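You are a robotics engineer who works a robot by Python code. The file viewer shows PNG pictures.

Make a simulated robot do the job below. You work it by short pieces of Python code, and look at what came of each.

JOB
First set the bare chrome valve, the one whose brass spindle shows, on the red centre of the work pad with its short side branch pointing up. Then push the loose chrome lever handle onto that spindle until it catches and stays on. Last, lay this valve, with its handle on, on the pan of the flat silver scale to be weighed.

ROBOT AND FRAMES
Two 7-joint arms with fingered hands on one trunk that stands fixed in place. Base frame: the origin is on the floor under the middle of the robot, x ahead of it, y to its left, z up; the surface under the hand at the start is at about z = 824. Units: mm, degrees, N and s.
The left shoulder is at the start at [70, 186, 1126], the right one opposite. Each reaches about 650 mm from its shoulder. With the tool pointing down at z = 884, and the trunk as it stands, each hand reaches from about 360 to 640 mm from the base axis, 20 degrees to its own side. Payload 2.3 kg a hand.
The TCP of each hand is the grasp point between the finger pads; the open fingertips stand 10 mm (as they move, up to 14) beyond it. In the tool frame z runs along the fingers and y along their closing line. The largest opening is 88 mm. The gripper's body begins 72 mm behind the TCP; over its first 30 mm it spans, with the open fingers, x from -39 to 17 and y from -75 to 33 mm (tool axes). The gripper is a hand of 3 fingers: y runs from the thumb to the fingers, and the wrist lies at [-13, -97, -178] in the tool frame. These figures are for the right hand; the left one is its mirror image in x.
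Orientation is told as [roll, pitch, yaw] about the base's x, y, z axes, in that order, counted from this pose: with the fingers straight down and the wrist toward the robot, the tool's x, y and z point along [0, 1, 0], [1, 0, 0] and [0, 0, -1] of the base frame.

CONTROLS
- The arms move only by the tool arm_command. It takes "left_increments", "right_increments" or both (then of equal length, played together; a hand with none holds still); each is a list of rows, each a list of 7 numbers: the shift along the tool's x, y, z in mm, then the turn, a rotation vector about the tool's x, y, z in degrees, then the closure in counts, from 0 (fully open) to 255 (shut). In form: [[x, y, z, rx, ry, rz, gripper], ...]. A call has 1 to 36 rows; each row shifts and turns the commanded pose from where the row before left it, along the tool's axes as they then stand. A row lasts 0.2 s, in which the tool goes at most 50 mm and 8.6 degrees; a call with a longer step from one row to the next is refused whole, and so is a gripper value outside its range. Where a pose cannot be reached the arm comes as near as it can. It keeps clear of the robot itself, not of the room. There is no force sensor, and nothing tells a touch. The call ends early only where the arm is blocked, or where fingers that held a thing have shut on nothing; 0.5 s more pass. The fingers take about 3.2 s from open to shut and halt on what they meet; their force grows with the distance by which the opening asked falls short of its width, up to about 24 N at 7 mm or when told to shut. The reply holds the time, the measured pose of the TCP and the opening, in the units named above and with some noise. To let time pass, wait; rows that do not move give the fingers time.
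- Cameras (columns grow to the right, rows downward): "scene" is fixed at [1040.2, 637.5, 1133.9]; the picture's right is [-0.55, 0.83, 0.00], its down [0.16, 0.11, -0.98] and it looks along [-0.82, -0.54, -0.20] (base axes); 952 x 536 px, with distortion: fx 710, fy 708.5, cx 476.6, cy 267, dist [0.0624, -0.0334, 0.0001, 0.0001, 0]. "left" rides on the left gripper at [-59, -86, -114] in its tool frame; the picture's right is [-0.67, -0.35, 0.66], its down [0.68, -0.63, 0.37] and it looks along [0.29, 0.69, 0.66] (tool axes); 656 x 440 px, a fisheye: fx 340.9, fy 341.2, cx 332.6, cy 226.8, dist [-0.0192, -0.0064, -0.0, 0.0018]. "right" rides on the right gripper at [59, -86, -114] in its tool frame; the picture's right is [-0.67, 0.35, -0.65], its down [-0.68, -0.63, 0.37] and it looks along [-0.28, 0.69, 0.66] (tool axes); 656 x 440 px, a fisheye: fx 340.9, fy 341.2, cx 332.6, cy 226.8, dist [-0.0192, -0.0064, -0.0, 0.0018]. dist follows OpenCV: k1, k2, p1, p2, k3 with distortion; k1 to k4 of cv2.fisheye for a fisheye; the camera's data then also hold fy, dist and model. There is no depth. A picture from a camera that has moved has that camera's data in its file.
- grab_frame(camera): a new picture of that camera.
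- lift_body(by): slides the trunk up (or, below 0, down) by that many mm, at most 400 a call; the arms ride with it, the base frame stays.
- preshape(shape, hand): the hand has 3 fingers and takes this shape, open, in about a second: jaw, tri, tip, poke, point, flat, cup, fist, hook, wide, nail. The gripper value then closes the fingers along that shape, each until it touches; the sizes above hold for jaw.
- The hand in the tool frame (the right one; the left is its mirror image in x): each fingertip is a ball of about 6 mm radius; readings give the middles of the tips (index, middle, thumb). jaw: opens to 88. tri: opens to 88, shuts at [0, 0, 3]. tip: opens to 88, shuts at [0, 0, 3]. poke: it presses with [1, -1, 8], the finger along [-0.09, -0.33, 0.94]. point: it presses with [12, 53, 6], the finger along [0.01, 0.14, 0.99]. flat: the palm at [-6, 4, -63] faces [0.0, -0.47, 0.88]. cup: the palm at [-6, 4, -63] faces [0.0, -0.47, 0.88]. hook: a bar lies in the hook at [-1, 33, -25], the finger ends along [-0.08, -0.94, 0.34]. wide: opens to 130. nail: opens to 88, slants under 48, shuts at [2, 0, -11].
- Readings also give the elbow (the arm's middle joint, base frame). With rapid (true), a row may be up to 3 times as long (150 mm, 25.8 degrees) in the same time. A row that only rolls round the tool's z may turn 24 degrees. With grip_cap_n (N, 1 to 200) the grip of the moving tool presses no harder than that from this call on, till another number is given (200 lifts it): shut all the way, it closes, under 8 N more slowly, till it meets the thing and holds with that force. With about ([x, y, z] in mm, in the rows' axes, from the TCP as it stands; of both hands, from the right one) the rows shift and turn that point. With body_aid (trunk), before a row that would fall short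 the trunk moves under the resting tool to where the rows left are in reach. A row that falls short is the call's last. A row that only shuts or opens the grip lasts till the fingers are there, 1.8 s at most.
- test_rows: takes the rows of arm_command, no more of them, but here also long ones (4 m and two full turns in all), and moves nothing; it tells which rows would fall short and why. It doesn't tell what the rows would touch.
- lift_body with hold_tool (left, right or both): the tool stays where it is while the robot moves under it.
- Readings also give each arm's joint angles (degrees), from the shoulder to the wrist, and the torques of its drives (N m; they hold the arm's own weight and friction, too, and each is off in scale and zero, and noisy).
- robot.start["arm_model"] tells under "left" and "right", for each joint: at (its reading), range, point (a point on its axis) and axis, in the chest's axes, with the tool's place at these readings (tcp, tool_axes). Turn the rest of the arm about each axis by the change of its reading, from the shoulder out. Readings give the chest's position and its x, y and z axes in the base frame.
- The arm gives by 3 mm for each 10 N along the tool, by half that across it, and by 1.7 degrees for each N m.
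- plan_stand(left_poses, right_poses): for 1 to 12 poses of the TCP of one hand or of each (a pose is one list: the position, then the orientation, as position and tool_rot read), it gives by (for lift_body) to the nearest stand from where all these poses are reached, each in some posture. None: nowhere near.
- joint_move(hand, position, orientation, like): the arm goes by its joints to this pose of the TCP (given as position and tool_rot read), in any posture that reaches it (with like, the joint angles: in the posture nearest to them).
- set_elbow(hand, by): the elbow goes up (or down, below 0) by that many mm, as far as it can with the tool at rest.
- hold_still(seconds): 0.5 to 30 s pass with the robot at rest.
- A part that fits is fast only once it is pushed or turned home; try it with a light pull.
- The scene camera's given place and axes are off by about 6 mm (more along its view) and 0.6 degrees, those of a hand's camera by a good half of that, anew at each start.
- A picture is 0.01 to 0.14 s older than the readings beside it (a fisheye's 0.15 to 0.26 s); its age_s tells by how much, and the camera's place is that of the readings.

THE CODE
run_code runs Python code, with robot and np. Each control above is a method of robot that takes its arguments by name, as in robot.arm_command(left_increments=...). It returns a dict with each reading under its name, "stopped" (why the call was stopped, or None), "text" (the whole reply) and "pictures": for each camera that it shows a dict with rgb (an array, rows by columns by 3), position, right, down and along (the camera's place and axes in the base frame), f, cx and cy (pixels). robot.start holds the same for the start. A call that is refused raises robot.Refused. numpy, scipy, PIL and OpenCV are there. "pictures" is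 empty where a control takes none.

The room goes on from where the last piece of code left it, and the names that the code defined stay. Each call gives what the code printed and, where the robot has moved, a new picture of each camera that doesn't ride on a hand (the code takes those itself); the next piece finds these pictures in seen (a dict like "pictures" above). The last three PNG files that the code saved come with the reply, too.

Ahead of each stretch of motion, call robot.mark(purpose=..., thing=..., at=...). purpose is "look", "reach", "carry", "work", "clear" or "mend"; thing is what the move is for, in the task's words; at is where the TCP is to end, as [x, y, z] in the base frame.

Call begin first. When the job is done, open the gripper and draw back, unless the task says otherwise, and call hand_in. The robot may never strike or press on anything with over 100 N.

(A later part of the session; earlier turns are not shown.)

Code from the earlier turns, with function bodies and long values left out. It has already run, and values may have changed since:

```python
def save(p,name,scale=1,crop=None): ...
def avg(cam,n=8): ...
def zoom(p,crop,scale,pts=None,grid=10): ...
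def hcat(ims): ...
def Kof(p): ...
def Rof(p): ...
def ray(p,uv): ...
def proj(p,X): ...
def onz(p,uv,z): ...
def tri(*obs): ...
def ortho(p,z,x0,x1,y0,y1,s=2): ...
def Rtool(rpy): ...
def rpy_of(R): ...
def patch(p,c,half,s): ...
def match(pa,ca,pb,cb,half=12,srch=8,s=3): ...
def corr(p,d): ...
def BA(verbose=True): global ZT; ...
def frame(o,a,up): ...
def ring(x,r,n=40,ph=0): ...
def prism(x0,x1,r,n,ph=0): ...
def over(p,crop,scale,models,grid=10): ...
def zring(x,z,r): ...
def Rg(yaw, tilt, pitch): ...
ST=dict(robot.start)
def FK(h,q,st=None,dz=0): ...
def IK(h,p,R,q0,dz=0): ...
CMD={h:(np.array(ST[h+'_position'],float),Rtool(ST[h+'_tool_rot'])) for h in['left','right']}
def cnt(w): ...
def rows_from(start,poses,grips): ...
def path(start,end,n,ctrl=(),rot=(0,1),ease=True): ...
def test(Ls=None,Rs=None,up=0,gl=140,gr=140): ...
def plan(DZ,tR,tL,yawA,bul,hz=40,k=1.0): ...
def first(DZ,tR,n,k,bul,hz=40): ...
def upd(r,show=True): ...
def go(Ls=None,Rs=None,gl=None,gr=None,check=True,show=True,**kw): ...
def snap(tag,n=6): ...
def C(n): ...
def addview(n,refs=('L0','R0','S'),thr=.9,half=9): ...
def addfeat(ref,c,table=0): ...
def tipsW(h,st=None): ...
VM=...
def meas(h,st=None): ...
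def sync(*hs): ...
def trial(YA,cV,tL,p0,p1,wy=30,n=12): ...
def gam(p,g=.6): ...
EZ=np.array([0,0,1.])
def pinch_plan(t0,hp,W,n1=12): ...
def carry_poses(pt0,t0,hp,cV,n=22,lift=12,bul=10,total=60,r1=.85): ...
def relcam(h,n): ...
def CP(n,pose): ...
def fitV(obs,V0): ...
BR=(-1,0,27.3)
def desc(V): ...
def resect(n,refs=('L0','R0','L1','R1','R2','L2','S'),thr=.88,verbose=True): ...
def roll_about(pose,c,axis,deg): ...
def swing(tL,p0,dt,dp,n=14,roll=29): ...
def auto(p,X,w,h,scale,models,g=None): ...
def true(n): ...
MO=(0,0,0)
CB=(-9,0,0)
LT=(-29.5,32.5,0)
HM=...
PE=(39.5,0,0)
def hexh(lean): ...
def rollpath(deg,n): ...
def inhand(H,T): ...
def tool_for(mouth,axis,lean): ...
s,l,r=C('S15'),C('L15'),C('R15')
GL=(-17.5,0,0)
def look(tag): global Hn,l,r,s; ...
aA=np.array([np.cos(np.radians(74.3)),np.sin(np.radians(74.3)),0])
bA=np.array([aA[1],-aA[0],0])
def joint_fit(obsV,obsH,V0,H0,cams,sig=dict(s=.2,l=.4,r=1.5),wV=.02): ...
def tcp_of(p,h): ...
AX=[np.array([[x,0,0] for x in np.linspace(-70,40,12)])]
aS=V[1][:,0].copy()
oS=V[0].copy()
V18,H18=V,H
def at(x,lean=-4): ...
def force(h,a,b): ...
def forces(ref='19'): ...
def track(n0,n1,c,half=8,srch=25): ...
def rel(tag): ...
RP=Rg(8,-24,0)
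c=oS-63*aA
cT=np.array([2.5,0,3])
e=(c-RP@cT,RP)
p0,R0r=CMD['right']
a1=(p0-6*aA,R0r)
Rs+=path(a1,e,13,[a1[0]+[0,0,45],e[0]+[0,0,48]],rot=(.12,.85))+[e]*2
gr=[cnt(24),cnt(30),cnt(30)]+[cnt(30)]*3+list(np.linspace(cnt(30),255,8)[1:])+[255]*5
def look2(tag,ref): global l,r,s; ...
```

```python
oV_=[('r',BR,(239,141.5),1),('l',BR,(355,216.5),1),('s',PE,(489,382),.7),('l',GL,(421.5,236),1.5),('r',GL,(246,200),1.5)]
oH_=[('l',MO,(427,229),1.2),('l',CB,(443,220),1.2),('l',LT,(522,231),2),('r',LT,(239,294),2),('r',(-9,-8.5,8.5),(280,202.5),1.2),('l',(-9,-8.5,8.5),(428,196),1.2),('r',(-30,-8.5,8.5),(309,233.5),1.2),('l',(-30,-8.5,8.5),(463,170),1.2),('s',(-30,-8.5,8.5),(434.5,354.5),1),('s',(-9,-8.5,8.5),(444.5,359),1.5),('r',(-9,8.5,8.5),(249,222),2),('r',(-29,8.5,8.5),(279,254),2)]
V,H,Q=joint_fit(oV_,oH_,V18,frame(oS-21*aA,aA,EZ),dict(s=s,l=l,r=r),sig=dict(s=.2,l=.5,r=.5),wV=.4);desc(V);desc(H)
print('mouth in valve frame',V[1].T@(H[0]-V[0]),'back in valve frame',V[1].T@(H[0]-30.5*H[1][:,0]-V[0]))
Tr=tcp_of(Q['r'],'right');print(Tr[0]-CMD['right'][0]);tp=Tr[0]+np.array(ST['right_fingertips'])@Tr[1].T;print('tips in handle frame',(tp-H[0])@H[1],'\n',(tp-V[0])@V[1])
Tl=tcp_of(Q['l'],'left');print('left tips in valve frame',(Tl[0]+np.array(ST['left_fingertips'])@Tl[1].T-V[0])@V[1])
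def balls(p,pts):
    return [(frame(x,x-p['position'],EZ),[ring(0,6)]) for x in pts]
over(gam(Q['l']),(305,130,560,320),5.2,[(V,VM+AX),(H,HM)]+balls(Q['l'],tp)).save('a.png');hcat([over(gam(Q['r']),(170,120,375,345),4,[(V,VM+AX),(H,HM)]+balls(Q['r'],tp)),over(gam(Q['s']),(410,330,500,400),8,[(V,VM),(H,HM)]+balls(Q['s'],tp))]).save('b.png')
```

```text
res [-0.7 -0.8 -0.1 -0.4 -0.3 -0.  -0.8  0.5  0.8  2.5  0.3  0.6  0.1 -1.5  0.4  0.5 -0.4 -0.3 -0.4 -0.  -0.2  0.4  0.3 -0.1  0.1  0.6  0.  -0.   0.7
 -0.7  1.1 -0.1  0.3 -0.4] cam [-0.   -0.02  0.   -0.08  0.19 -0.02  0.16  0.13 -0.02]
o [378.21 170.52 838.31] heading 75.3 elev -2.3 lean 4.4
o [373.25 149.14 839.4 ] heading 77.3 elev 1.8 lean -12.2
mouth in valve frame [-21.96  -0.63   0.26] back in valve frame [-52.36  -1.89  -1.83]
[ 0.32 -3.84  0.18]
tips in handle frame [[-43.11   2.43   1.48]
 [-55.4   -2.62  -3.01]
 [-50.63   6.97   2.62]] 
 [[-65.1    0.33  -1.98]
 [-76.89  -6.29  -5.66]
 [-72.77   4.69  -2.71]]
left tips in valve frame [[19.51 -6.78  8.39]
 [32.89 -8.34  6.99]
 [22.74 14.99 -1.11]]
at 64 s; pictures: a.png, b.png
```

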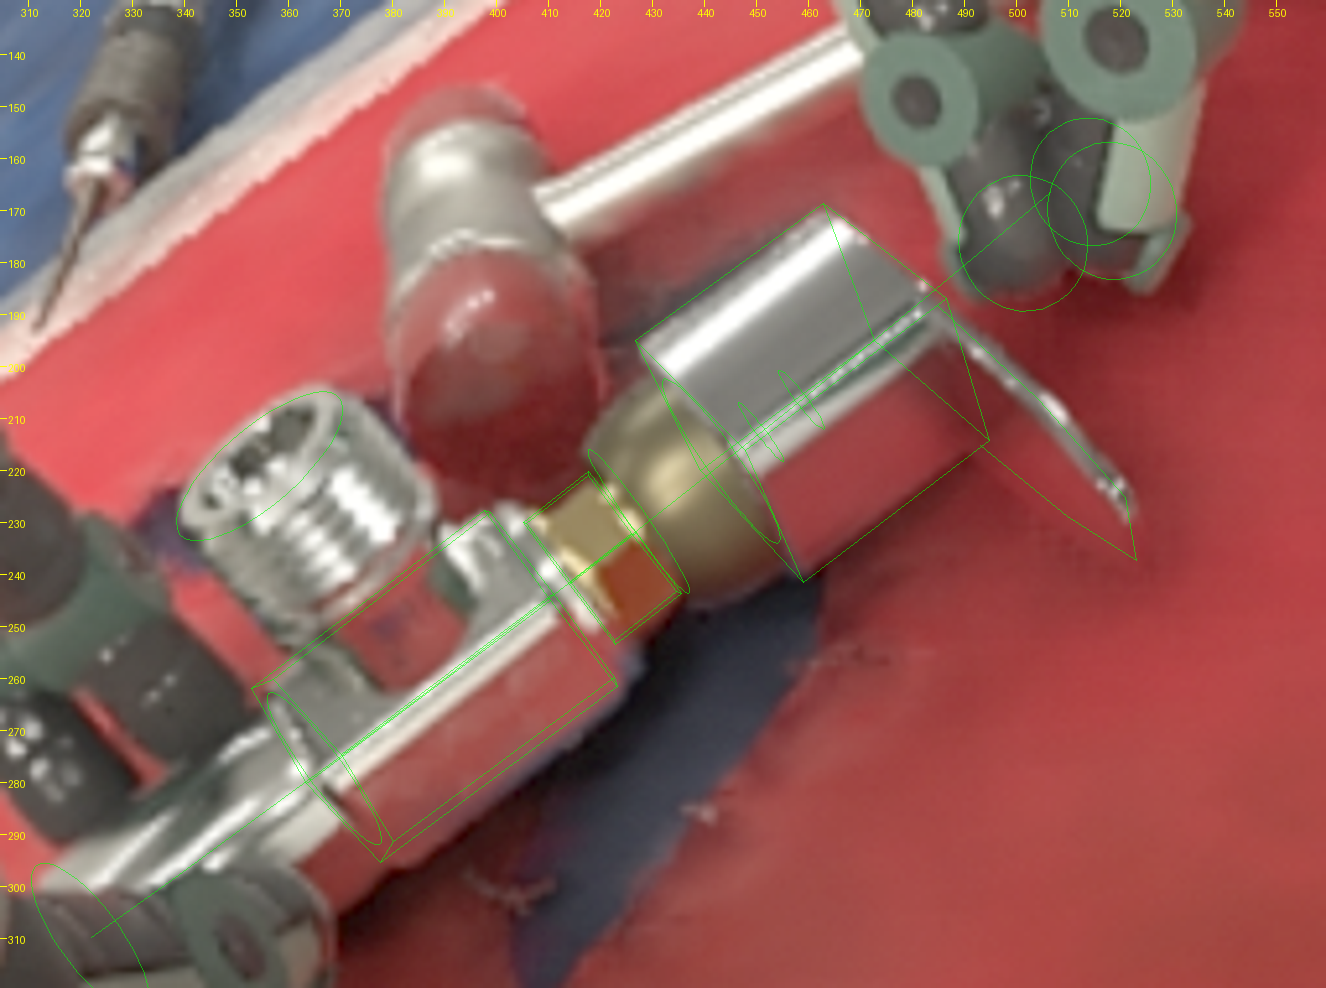

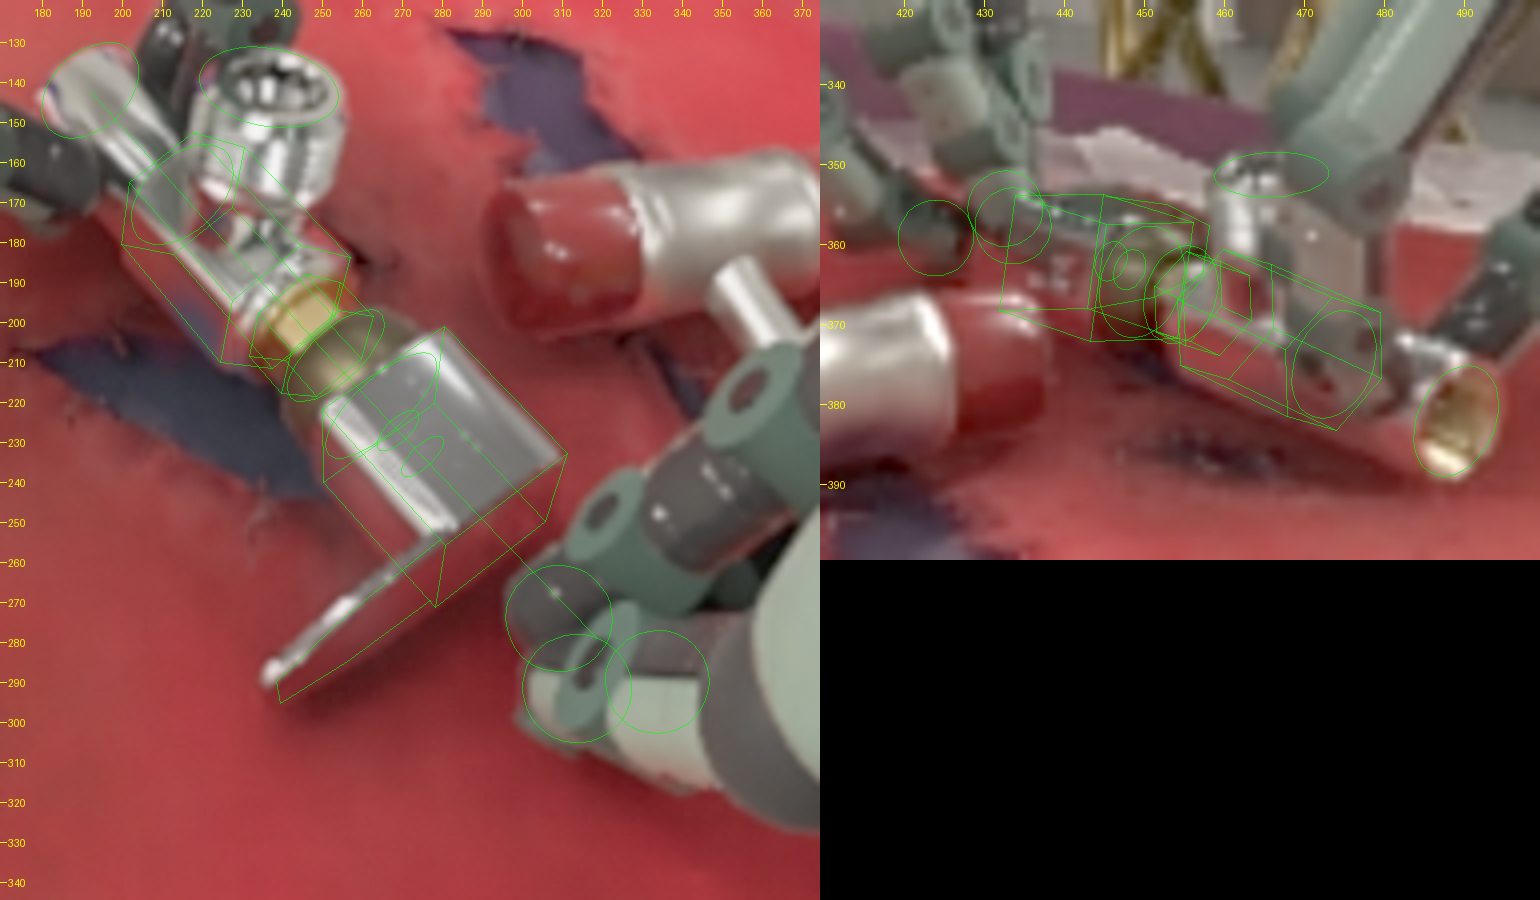

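```python
CMD['right']=(CMD['right'][0]+[.3,-3.8,.2],CMD['right'][1])
aP=np.array([np.cos(np.radians(75)),np.sin(np.radians(75)),-.01]);pP=CMD['right'][0]+[0,0,.4]
def pu(d):return (pP+d*aP,RP)
Rs=[pu(d) for d in[2,4.5,6.5,8.5,10,11.5,13,14.5,16,17,18]]
robot.mark(purpose='work',thing='push the lever handle home on the spindle until it catches',at=[float(v) for v in pu(22)[0]])
go(None,Rs+Rs[-1:],grip_cap_n=16)
look2('24','21');forces('23')
```

```text
t 66.6 stopped None chest [2.8, 1.8, 1071.0]
left [381.0, 196.9, 843.2] [-11.9, -20.6, -13.0] w 17.3 err [3.72 0.61 3.29] [1.18 3.7  0.25] 
   q [5.3, 84.3, 146.8, 132.6, -164.4, -26.5, 73.3] tq [0.97, 2.31, 0.28, 2.76, 0.49, 0.65, 0.07] 
   tips [[-4.3, 13.0, 2.2], [9.2, 14.0, 1.9], [1.9, -11.1, 1.6]]
right [364.0, 118.2, 841.2] [23.8, 0.1, 7.7] w 0.0 err [-0.54 -0.62 -0.24] [-0.21  0.07 -0.3 ] 
   q [77.6, 6.7, 83.7, 106.3, -145.0, -70.2, 110.0] tq [5.73, -2.09, 4.21, 0.7, -0.99, 1.14, 0.3] 
   tips [[5.3, -4.1, 0.6], [-9.2, 3.4, 2.4], [-3.6, -9.4, 2.5]]
{"right joints allow a turn about the tool's z of": [80.0, -130.0]}
L24 5 [ 0.38  1.08  0.44 -0.17 -0.1  -0.09] rms px 0.7903551836061294
R24 15 [ 0.03 -1.    0.17 -0.05 -0.11  0.05] rms px 0.5819663491830842
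[2.99 0.07 2.61] [-0.22 -0.51 -0.76]
L: valve moved 4.86 handle moved 8.13 deeper by 3.27 0.84 0.91
force by hands (along, ahead, up): R [ 8.04  0.44 -0.36] L [-4.82 -2.53 -0.59]
at 67 s; pictures: scene, a.png, b.png, c.png
```

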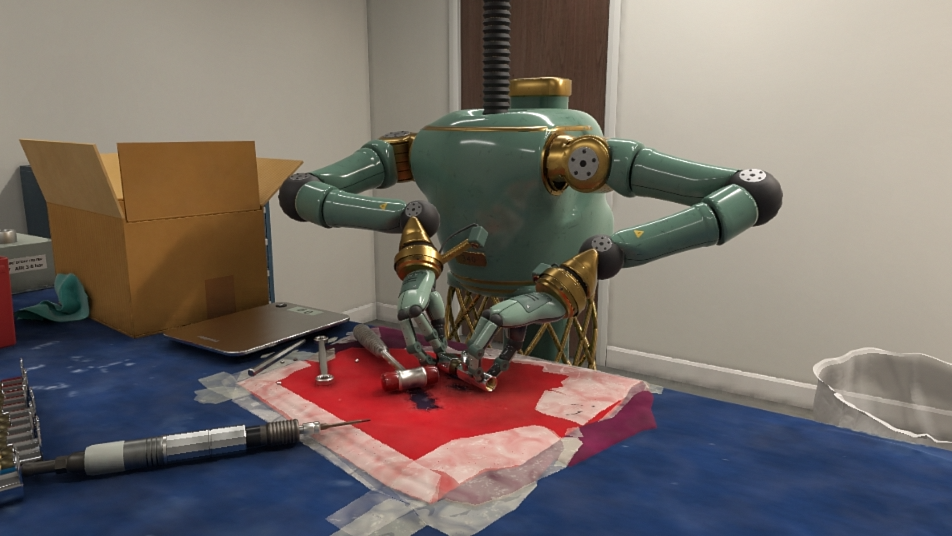

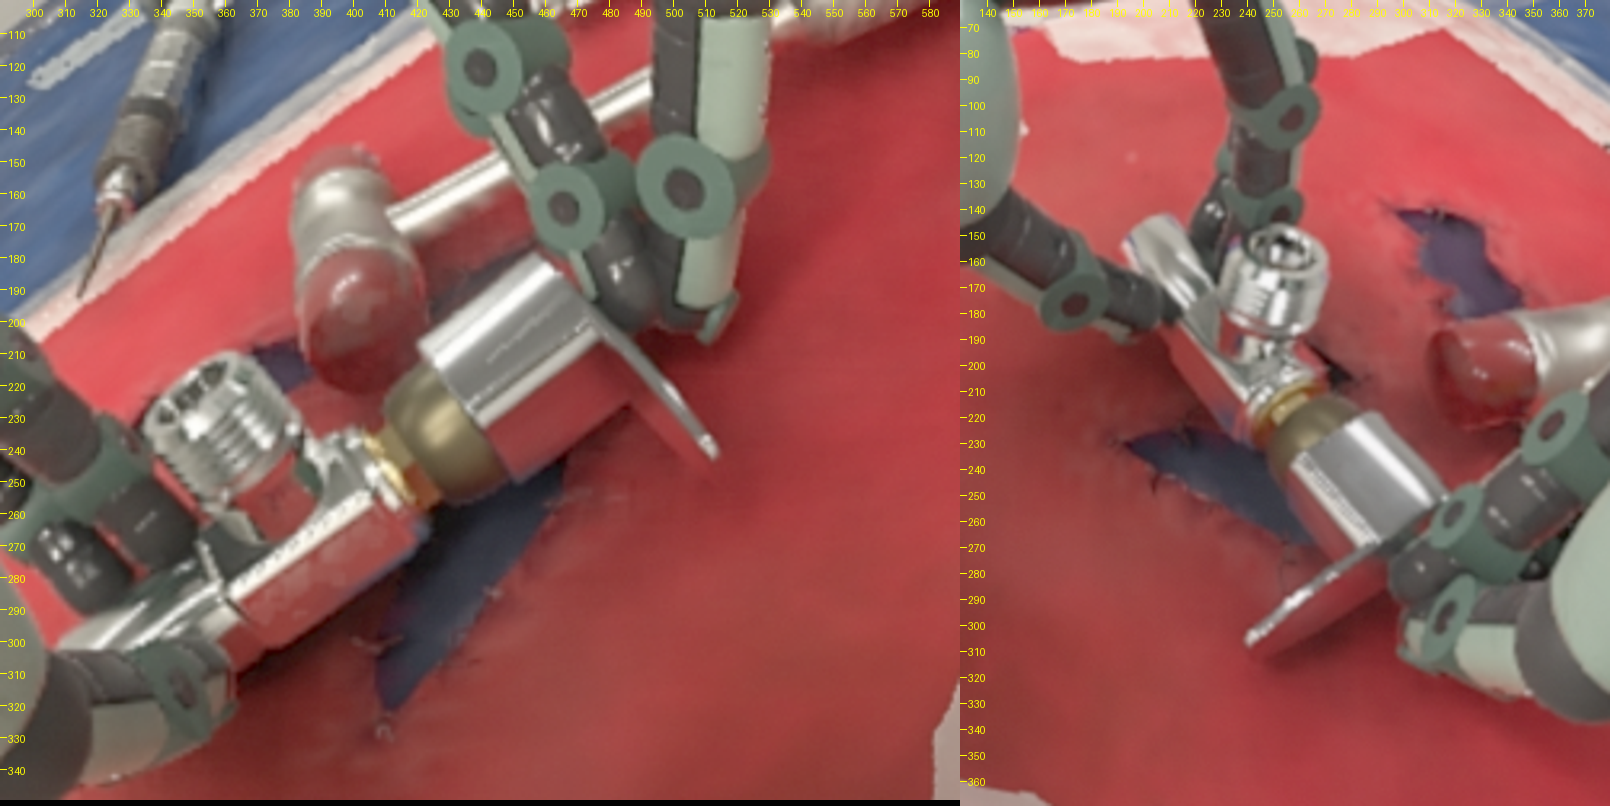

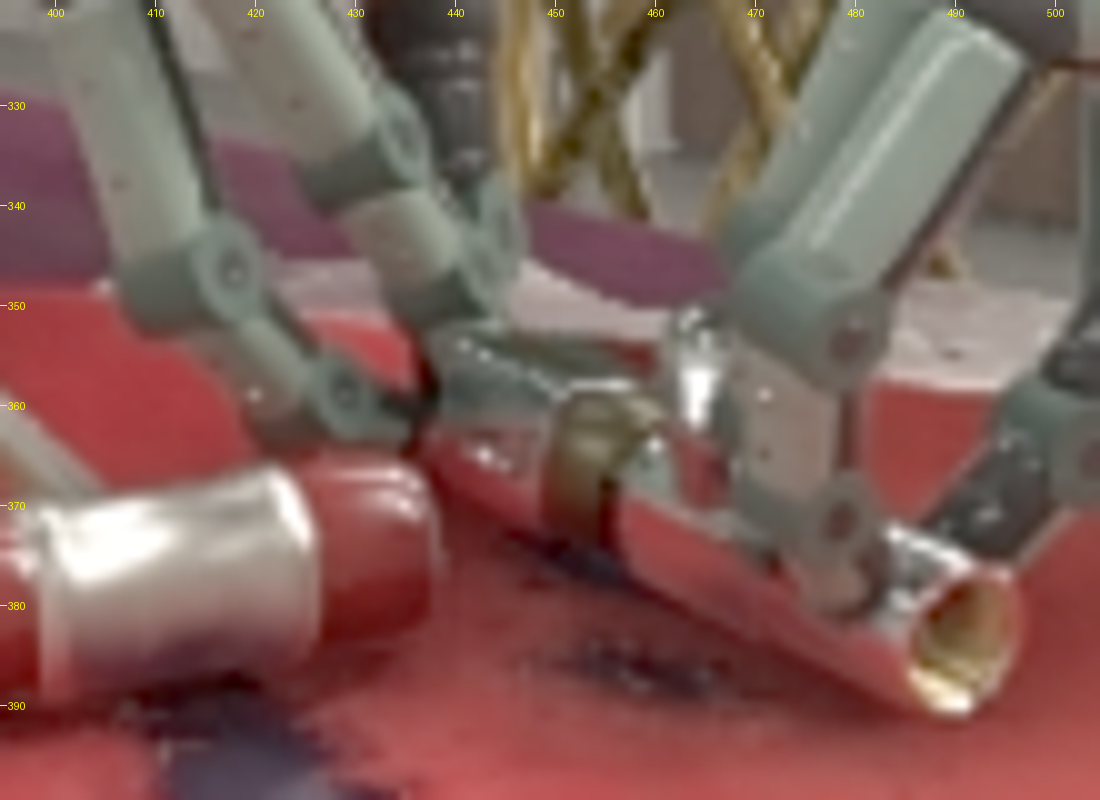

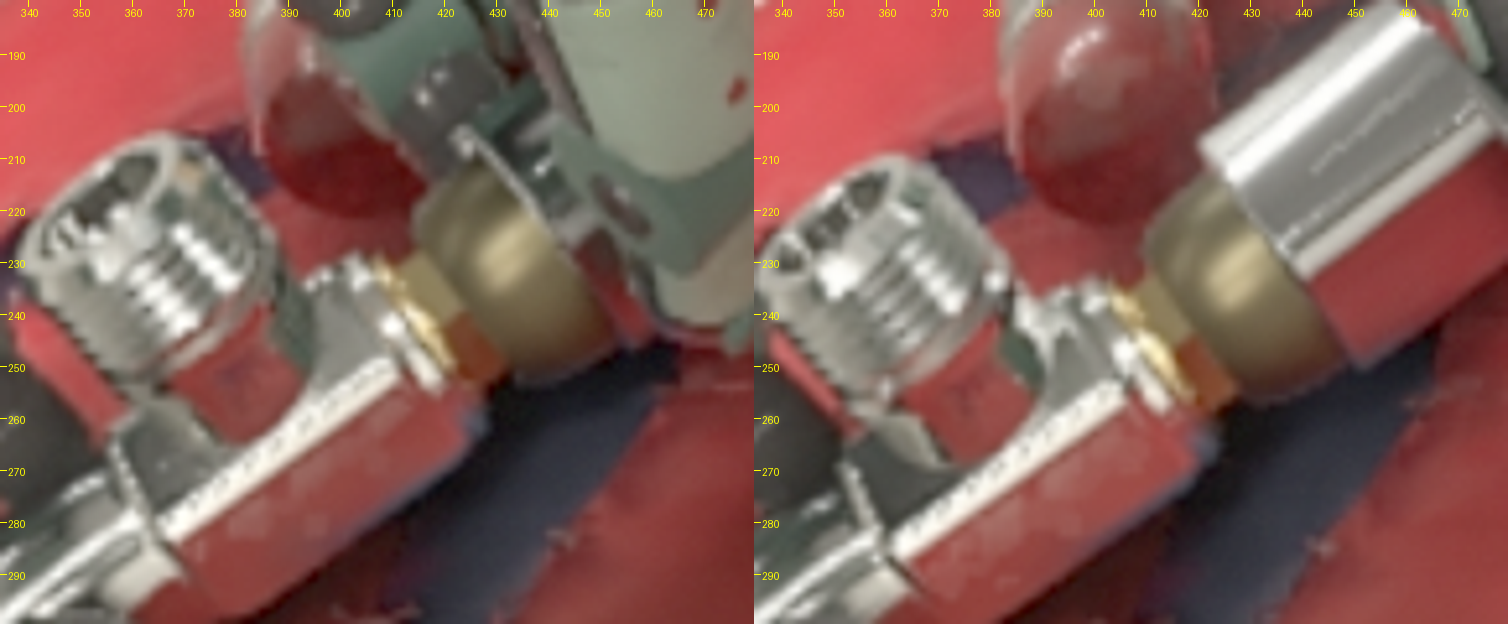

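```python
V23,H23=V,H
oV_=[('r',BR,(253.5,155),1),('l',BR,(349.5,221.5),1),('s',PE,(491,383.5),.7),('l',GL,(415,242),2),('r',GL,(259.5,219),2)]
oH_=[('l',MO,(418,240.5),1.2),('l',CB,(435,231),1.2),('l',LT,(513,243),2),('r',LT,(242,311),2),('r',(-9,-8.5,8.5),(290,217),1.2),('l',(-9,-8.5,8.5),(420,207),1.2),('r',(-30,-8.5,8.5),(317,252),1.5),('l',(-30,-8.5,8.5),(457,178.5),1.2),('s',(-30,-8.5,8.5),(439,353.5),1),('s',(-9,-8.5,8.5),(449,359.5),1.5),('r',(-9,8.5,8.5),(257,236),2),('r',(-29,8.5,8.5),(285,271),2)]
V,H,Q=joint_fit(oV_,oH_,(V23[0]+4*aA,V23[1]),H23,dict(s=s,l=l,r=r),sig=dict(s=.2,l=.5,r=.5),wV=.3);desc(V);desc(H)
def report():
    global Tr,Tl,tp
    print('mouth in valve frame',V[1].T@(H[0]-V[0]),'back in valve frame',V[1].T@(H[0]-30.5*H[1][:,0]-V[0]))
    Tr=tcp_of(Q['r'],'right');print(Tr[0]-CMD['right'][0]);tp=Tr[0]+np.array(ST['right_fingertips'])@Tr[1].T;print('tips in handle frame',(tp-H[0])@H[1],'\n',(tp-V[0])@V[1])
    Tl=tcp_of(Q['l'],'left');print('left tips in valve frame',(Tl[0]+np.array(ST['left_fingertips'])@Tl[1].T-V[0])@V[1])
    over(gam(Q['l']),(285,130,560,330),5,[(V,VM+AX),(H,HM)]+balls(Q['l'],tp)).save('a.png');hcat([over(gam(Q['r']),(170,120,375,345),4,[(V,VM+AX),(H,HM)]+balls(Q['r'],tp)),over(gam(Q['s']),(415,330,505,400),8,[(V,VM),(H,HM)]+balls(Q['s'],tp))]).save('b.png')
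report()
```

```text
res [-0.   0.2 -0.6  0.2 -0.1 -0.4  0.2  0.3  0.8  0.7  0.7  0.2  0.3 -1.7  0.3  0.8 -0.4 -0.7 -1.1  0.7 -0.2 -0.2  1.1 -0.7 -0.   0.9  1.5  1.   1.2
 -0.5  0.7 -0.1  0.9 -0.6] cam [ 0.07  0.    0.    0.08  0.07 -0.08  0.48 -0.05  0.18]
o [379.44 175.11 838.4 ] heading 74.1 elev -2.3 lean 5.2
o [372.73 156.99 839.89] heading 73.8 elev -0.1 lean -8.4
mouth in valve frame [-19.31   1.54   0.6 ] back in valve frame [-49.79   1.58  -0.59]
[ 0.16 -0.87 -0.7 ]
tips in handle frame [[-36.72   2.22   2.79]
 [-45.16  -8.42  -6.44]
 [-45.61   4.88  -2.19]] 
 [[-56.08   4.41   1.35]
 [-64.28  -8.1   -5.44]
 [-64.75   5.83  -4.46]]
left tips in valve frame [[16.31 -6.94  8.75]
 [29.73 -8.18  7.42]
 [21.7  14.79 -2.13]]
at 67 s; pictures: a.png, b.png
```

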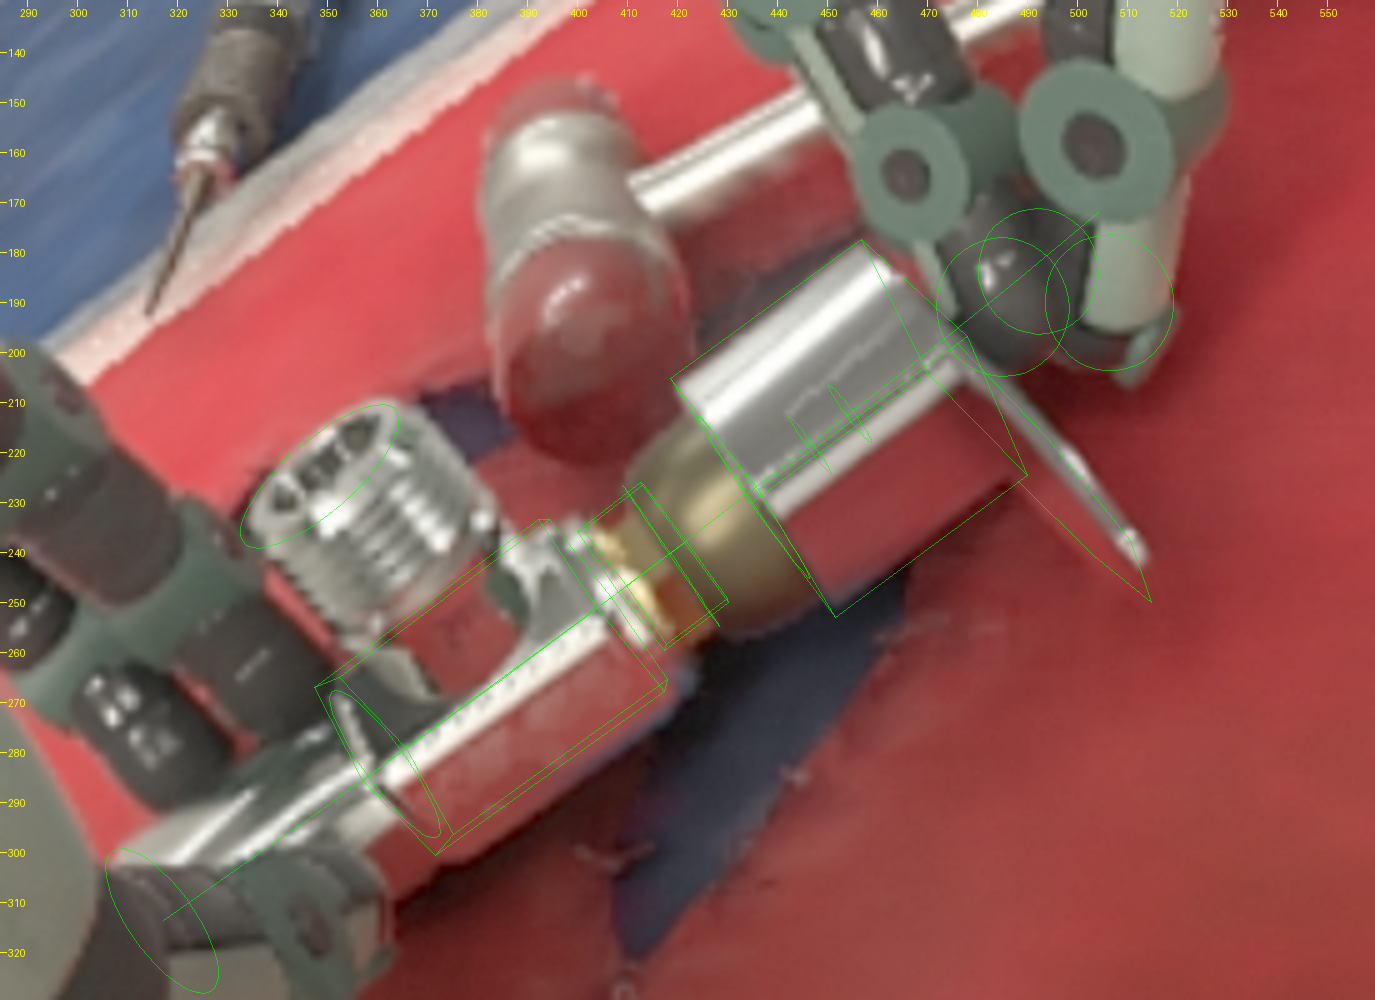

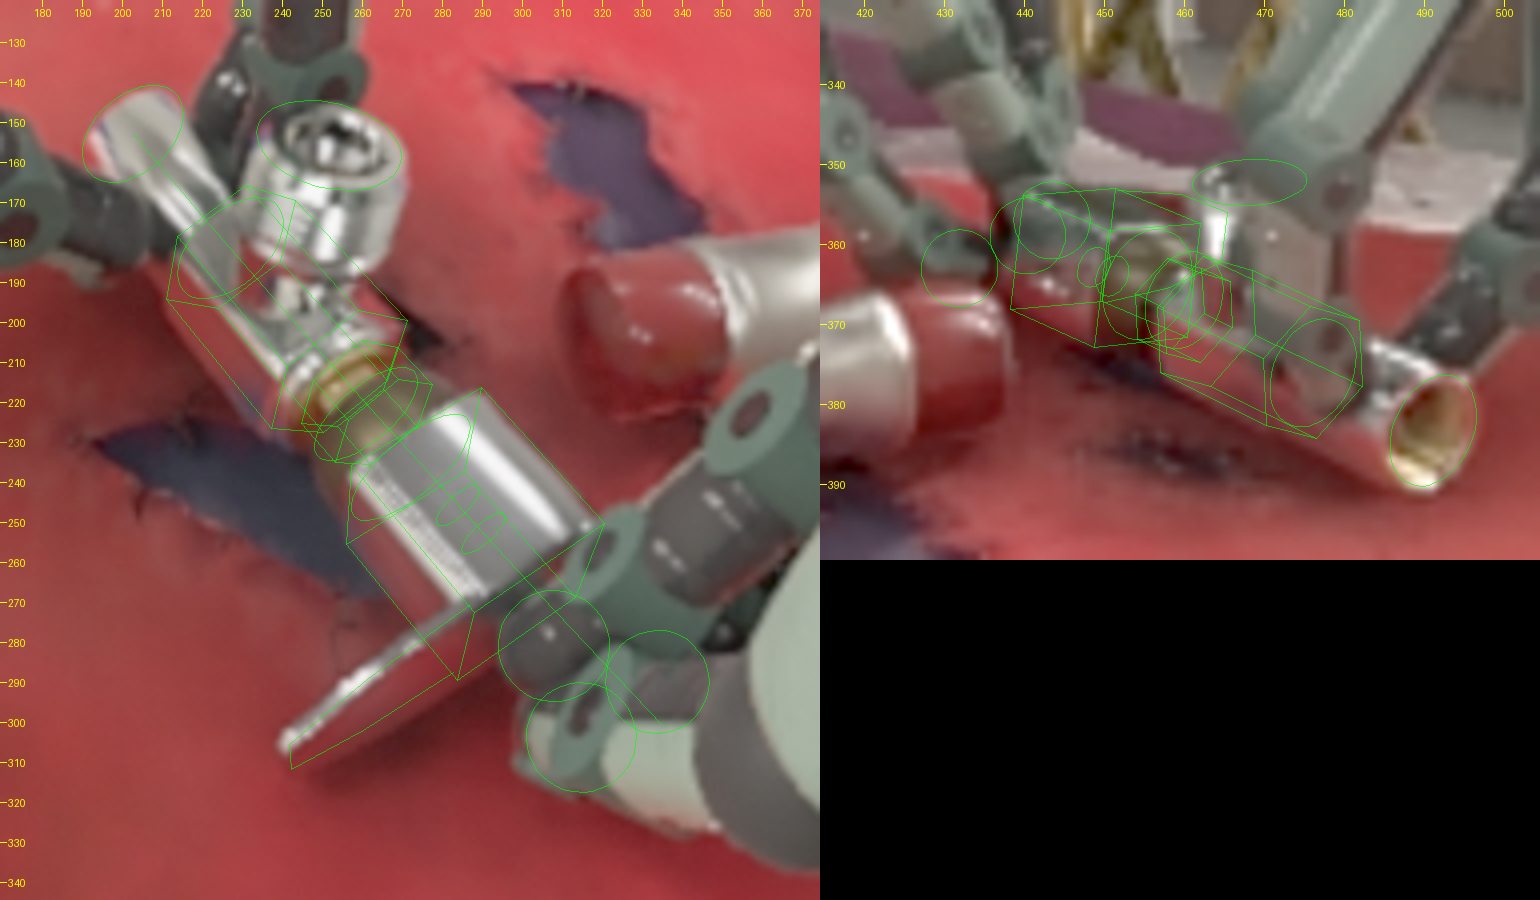

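```python
p1=CMD['right'][0].copy()
Rs=[(p1+d*aP+d/6*(1.2*bA-.6*EZ),RP) for d in[1,2,3,4,5,6]]
go(None,Rs+Rs[-1:])
look2('25','24');forces('23')
```

```text
t 68.5 stopped None chest [2.7, 1.6, 1070.5]
left [380.9, 196.4, 843.4] [-11.9, -20.6, -13.1] w 16.7 err [3.62 0.11 3.49] [1.19 3.7  0.15] 
   q [5.4, 84.4, 146.8, 132.6, -164.2, -26.5, 73.2] tq [0.67, 2.27, 0.45, 2.19, 0.35, 0.48, 0.07] 
   tips [[-4.6, 13.0, 3.6], [9.0, 14.7, 3.0], [-1.1, -12.3, 1.9]]
right [366.6, 123.1, 839.9] [23.8, 0.1, 7.7] w 0.0 err [-0.65 -1.19 -0.88] [-0.21  0.07 -0.3 ] 
   q [76.8, 5.5, 84.6, 104.3, -145.0, -70.2, 108.7] tq [5.73, -2.41, 4.06, 0.57, -0.92, 0.97, 0.27] 
   tips [[5.3, -4.1, 0.6], [-9.2, 3.4, 2.4], [-3.6, -9.4, 2.5]]
{"right joints allow a turn about the tool's z of": [70.0, -130.0]}
L25 5 [ 1.14  1.09  0.79 -0.31 -0.36 -0.02] rms px 1.0045353063397207
R25 15 [ 0.44 -0.36 -0.66 -0.03 -0.04  0.08] rms px 0.6894726396950613
[ 3.07 -0.22  2.32] [-0.5  -0.7  -0.68]
L: valve moved 11.2 handle moved 13.91 deeper by 2.72 0.8 0.83
force by hands (along, ahead, up): R [ 7.25  0.66 -0.47] L [-4.3   0.09 -2.13]
at 68 s; pictures: scene, a.png, b.png, c.png
```

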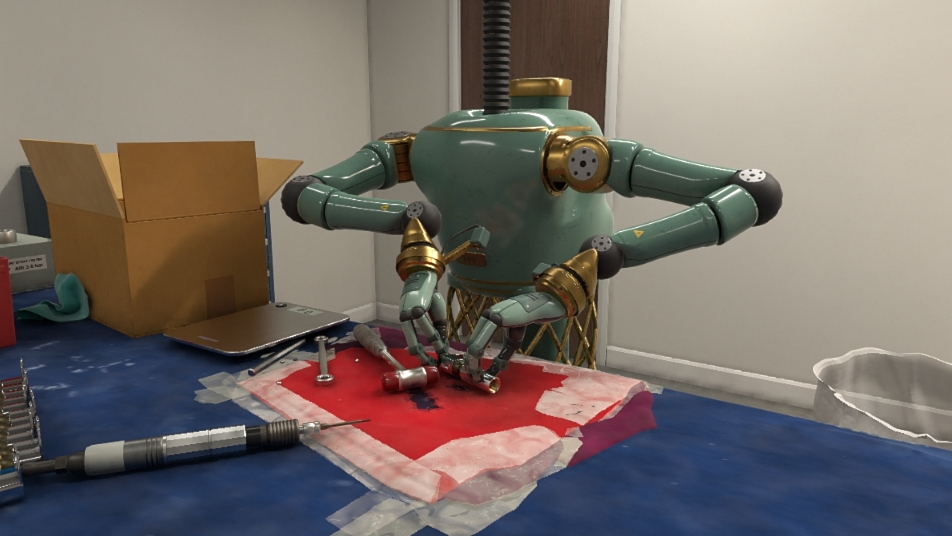

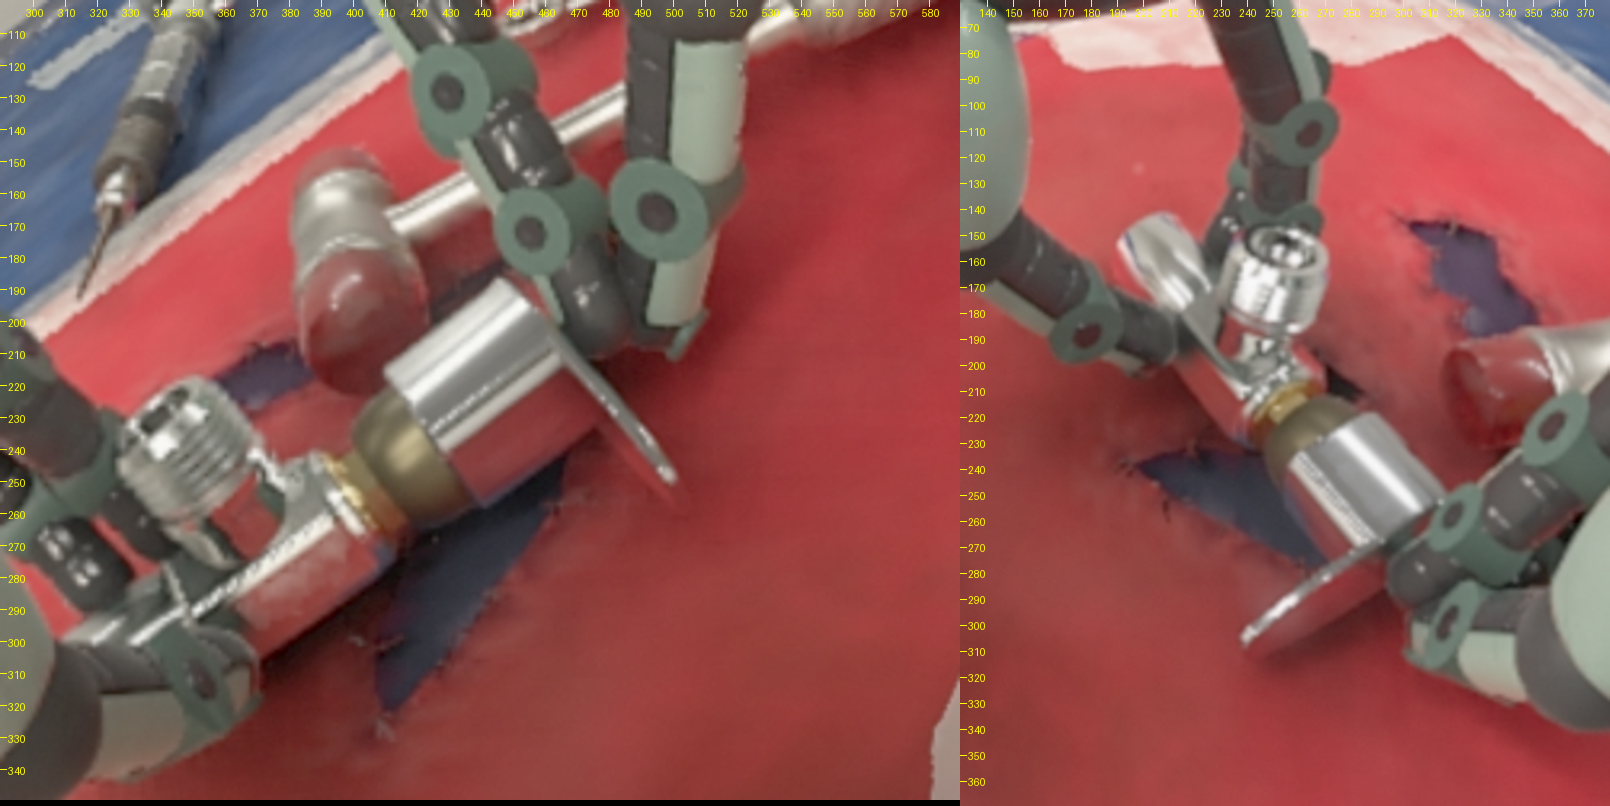

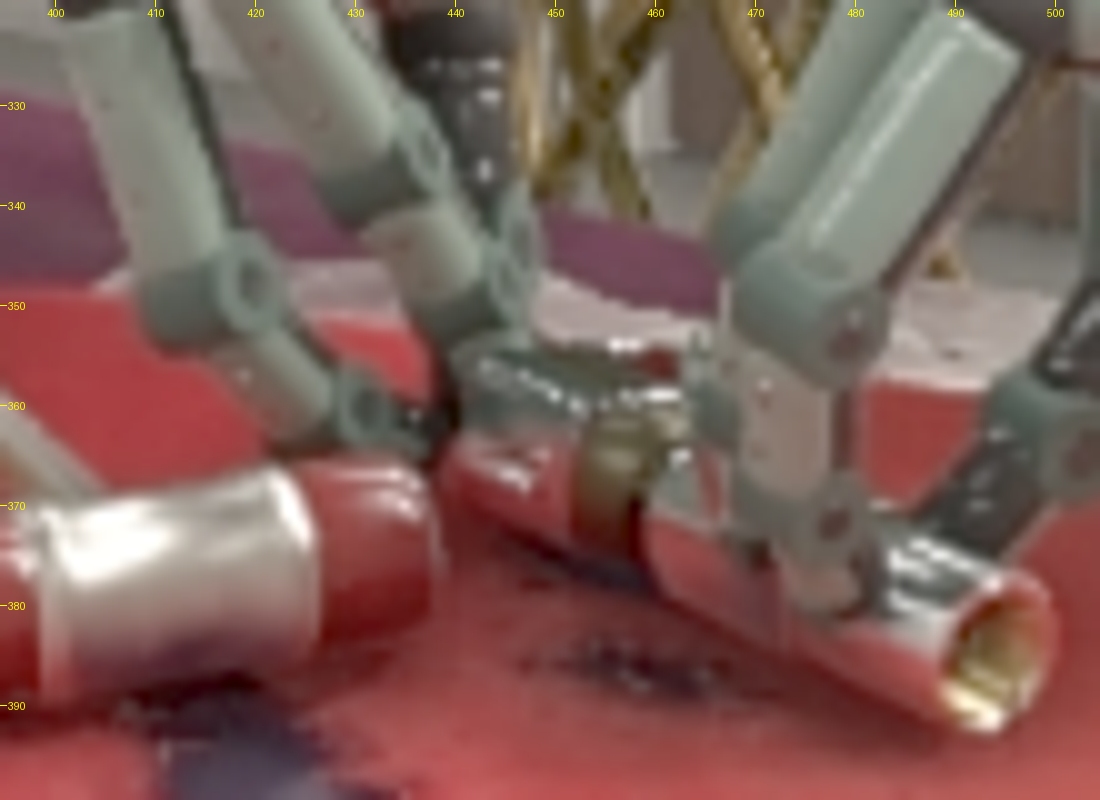

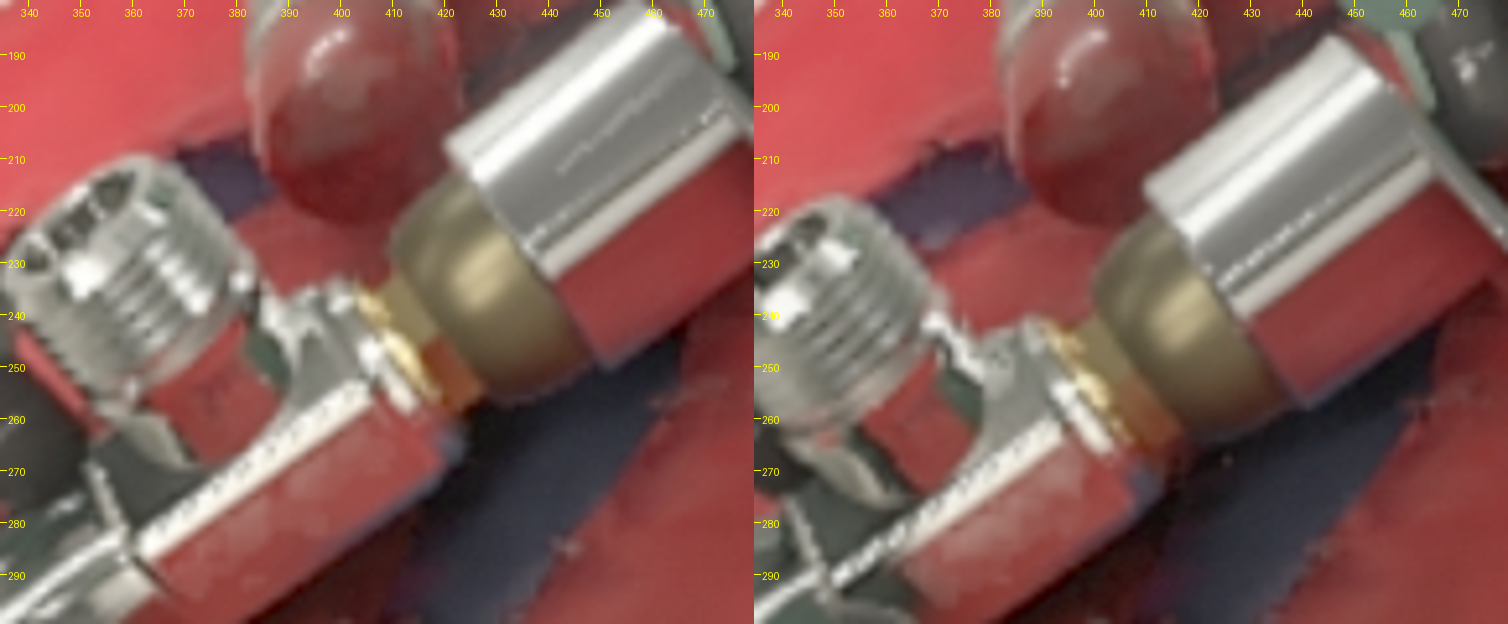

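```python
p1=CMD['right'][0].copy()
Rs=[(p1+d*aP,RP) for d in[1,2,3,4,5]]
go(None,Rs+Rs[-1:])
look2('26','25');forces('23')
```

```text
t 70.2 stopped None chest [2.9, 2.1, 1070.5]
left [381.3, 197.3, 843.1] [-11.9, -20.6, -12.9] w 18.0 err [4.02 1.01 3.19] [1.18 3.71 0.35] 
   q [5.4, 84.3, 146.8, 132.6, -164.2, -26.6, 73.3] tq [0.43, 2.49, 0.38, 3.42, 0.51, 1.01, 0.1] 
   tips [[-4.6, 13.0, 3.6], [9.0, 14.7, 3.0], [0.0, -11.8, 2.3]]
right [366.4, 127.7, 839.6] [23.8, 0.4, 7.8] w 0.0 err [-2.14 -1.42 -1.13] [-0.25  0.37 -0.2 ] 
   q [76.9, 4.4, 84.6, 103.1, -144.8, -70.0, 108.6] tq [6.46, -2.62, 4.69, 0.51, -1.22, 1.25, 0.38] 
   tips [[5.4, -4.9, 0.7], [-9.2, 3.4, 2.4], [-4.2, -9.5, 0.7]]
{"right joints allow a turn about the tool's z of": [70.0, -120.0]}
L26 5 [ 0.55  0.8   0.29 -0.21 -0.16 -0.1 ] rms px 0.7838751107756159
R26 14 [ 0.19 -0.24  0.57 -0.13 -0.03  0.01] rms px 0.8287546661490248
[3.22 0.39 2.62] [-1.27 -0.91 -0.9 ]
L: valve moved 14.45 handle moved 16.79 deeper by 2.34 0.72 0.82
force by hands (along, ahead, up): R [9.29 1.2  0.5 ] L [-5.92 -4.12  1.02]
at 70 s; pictures: scene, a.png, b.png, c.png
```

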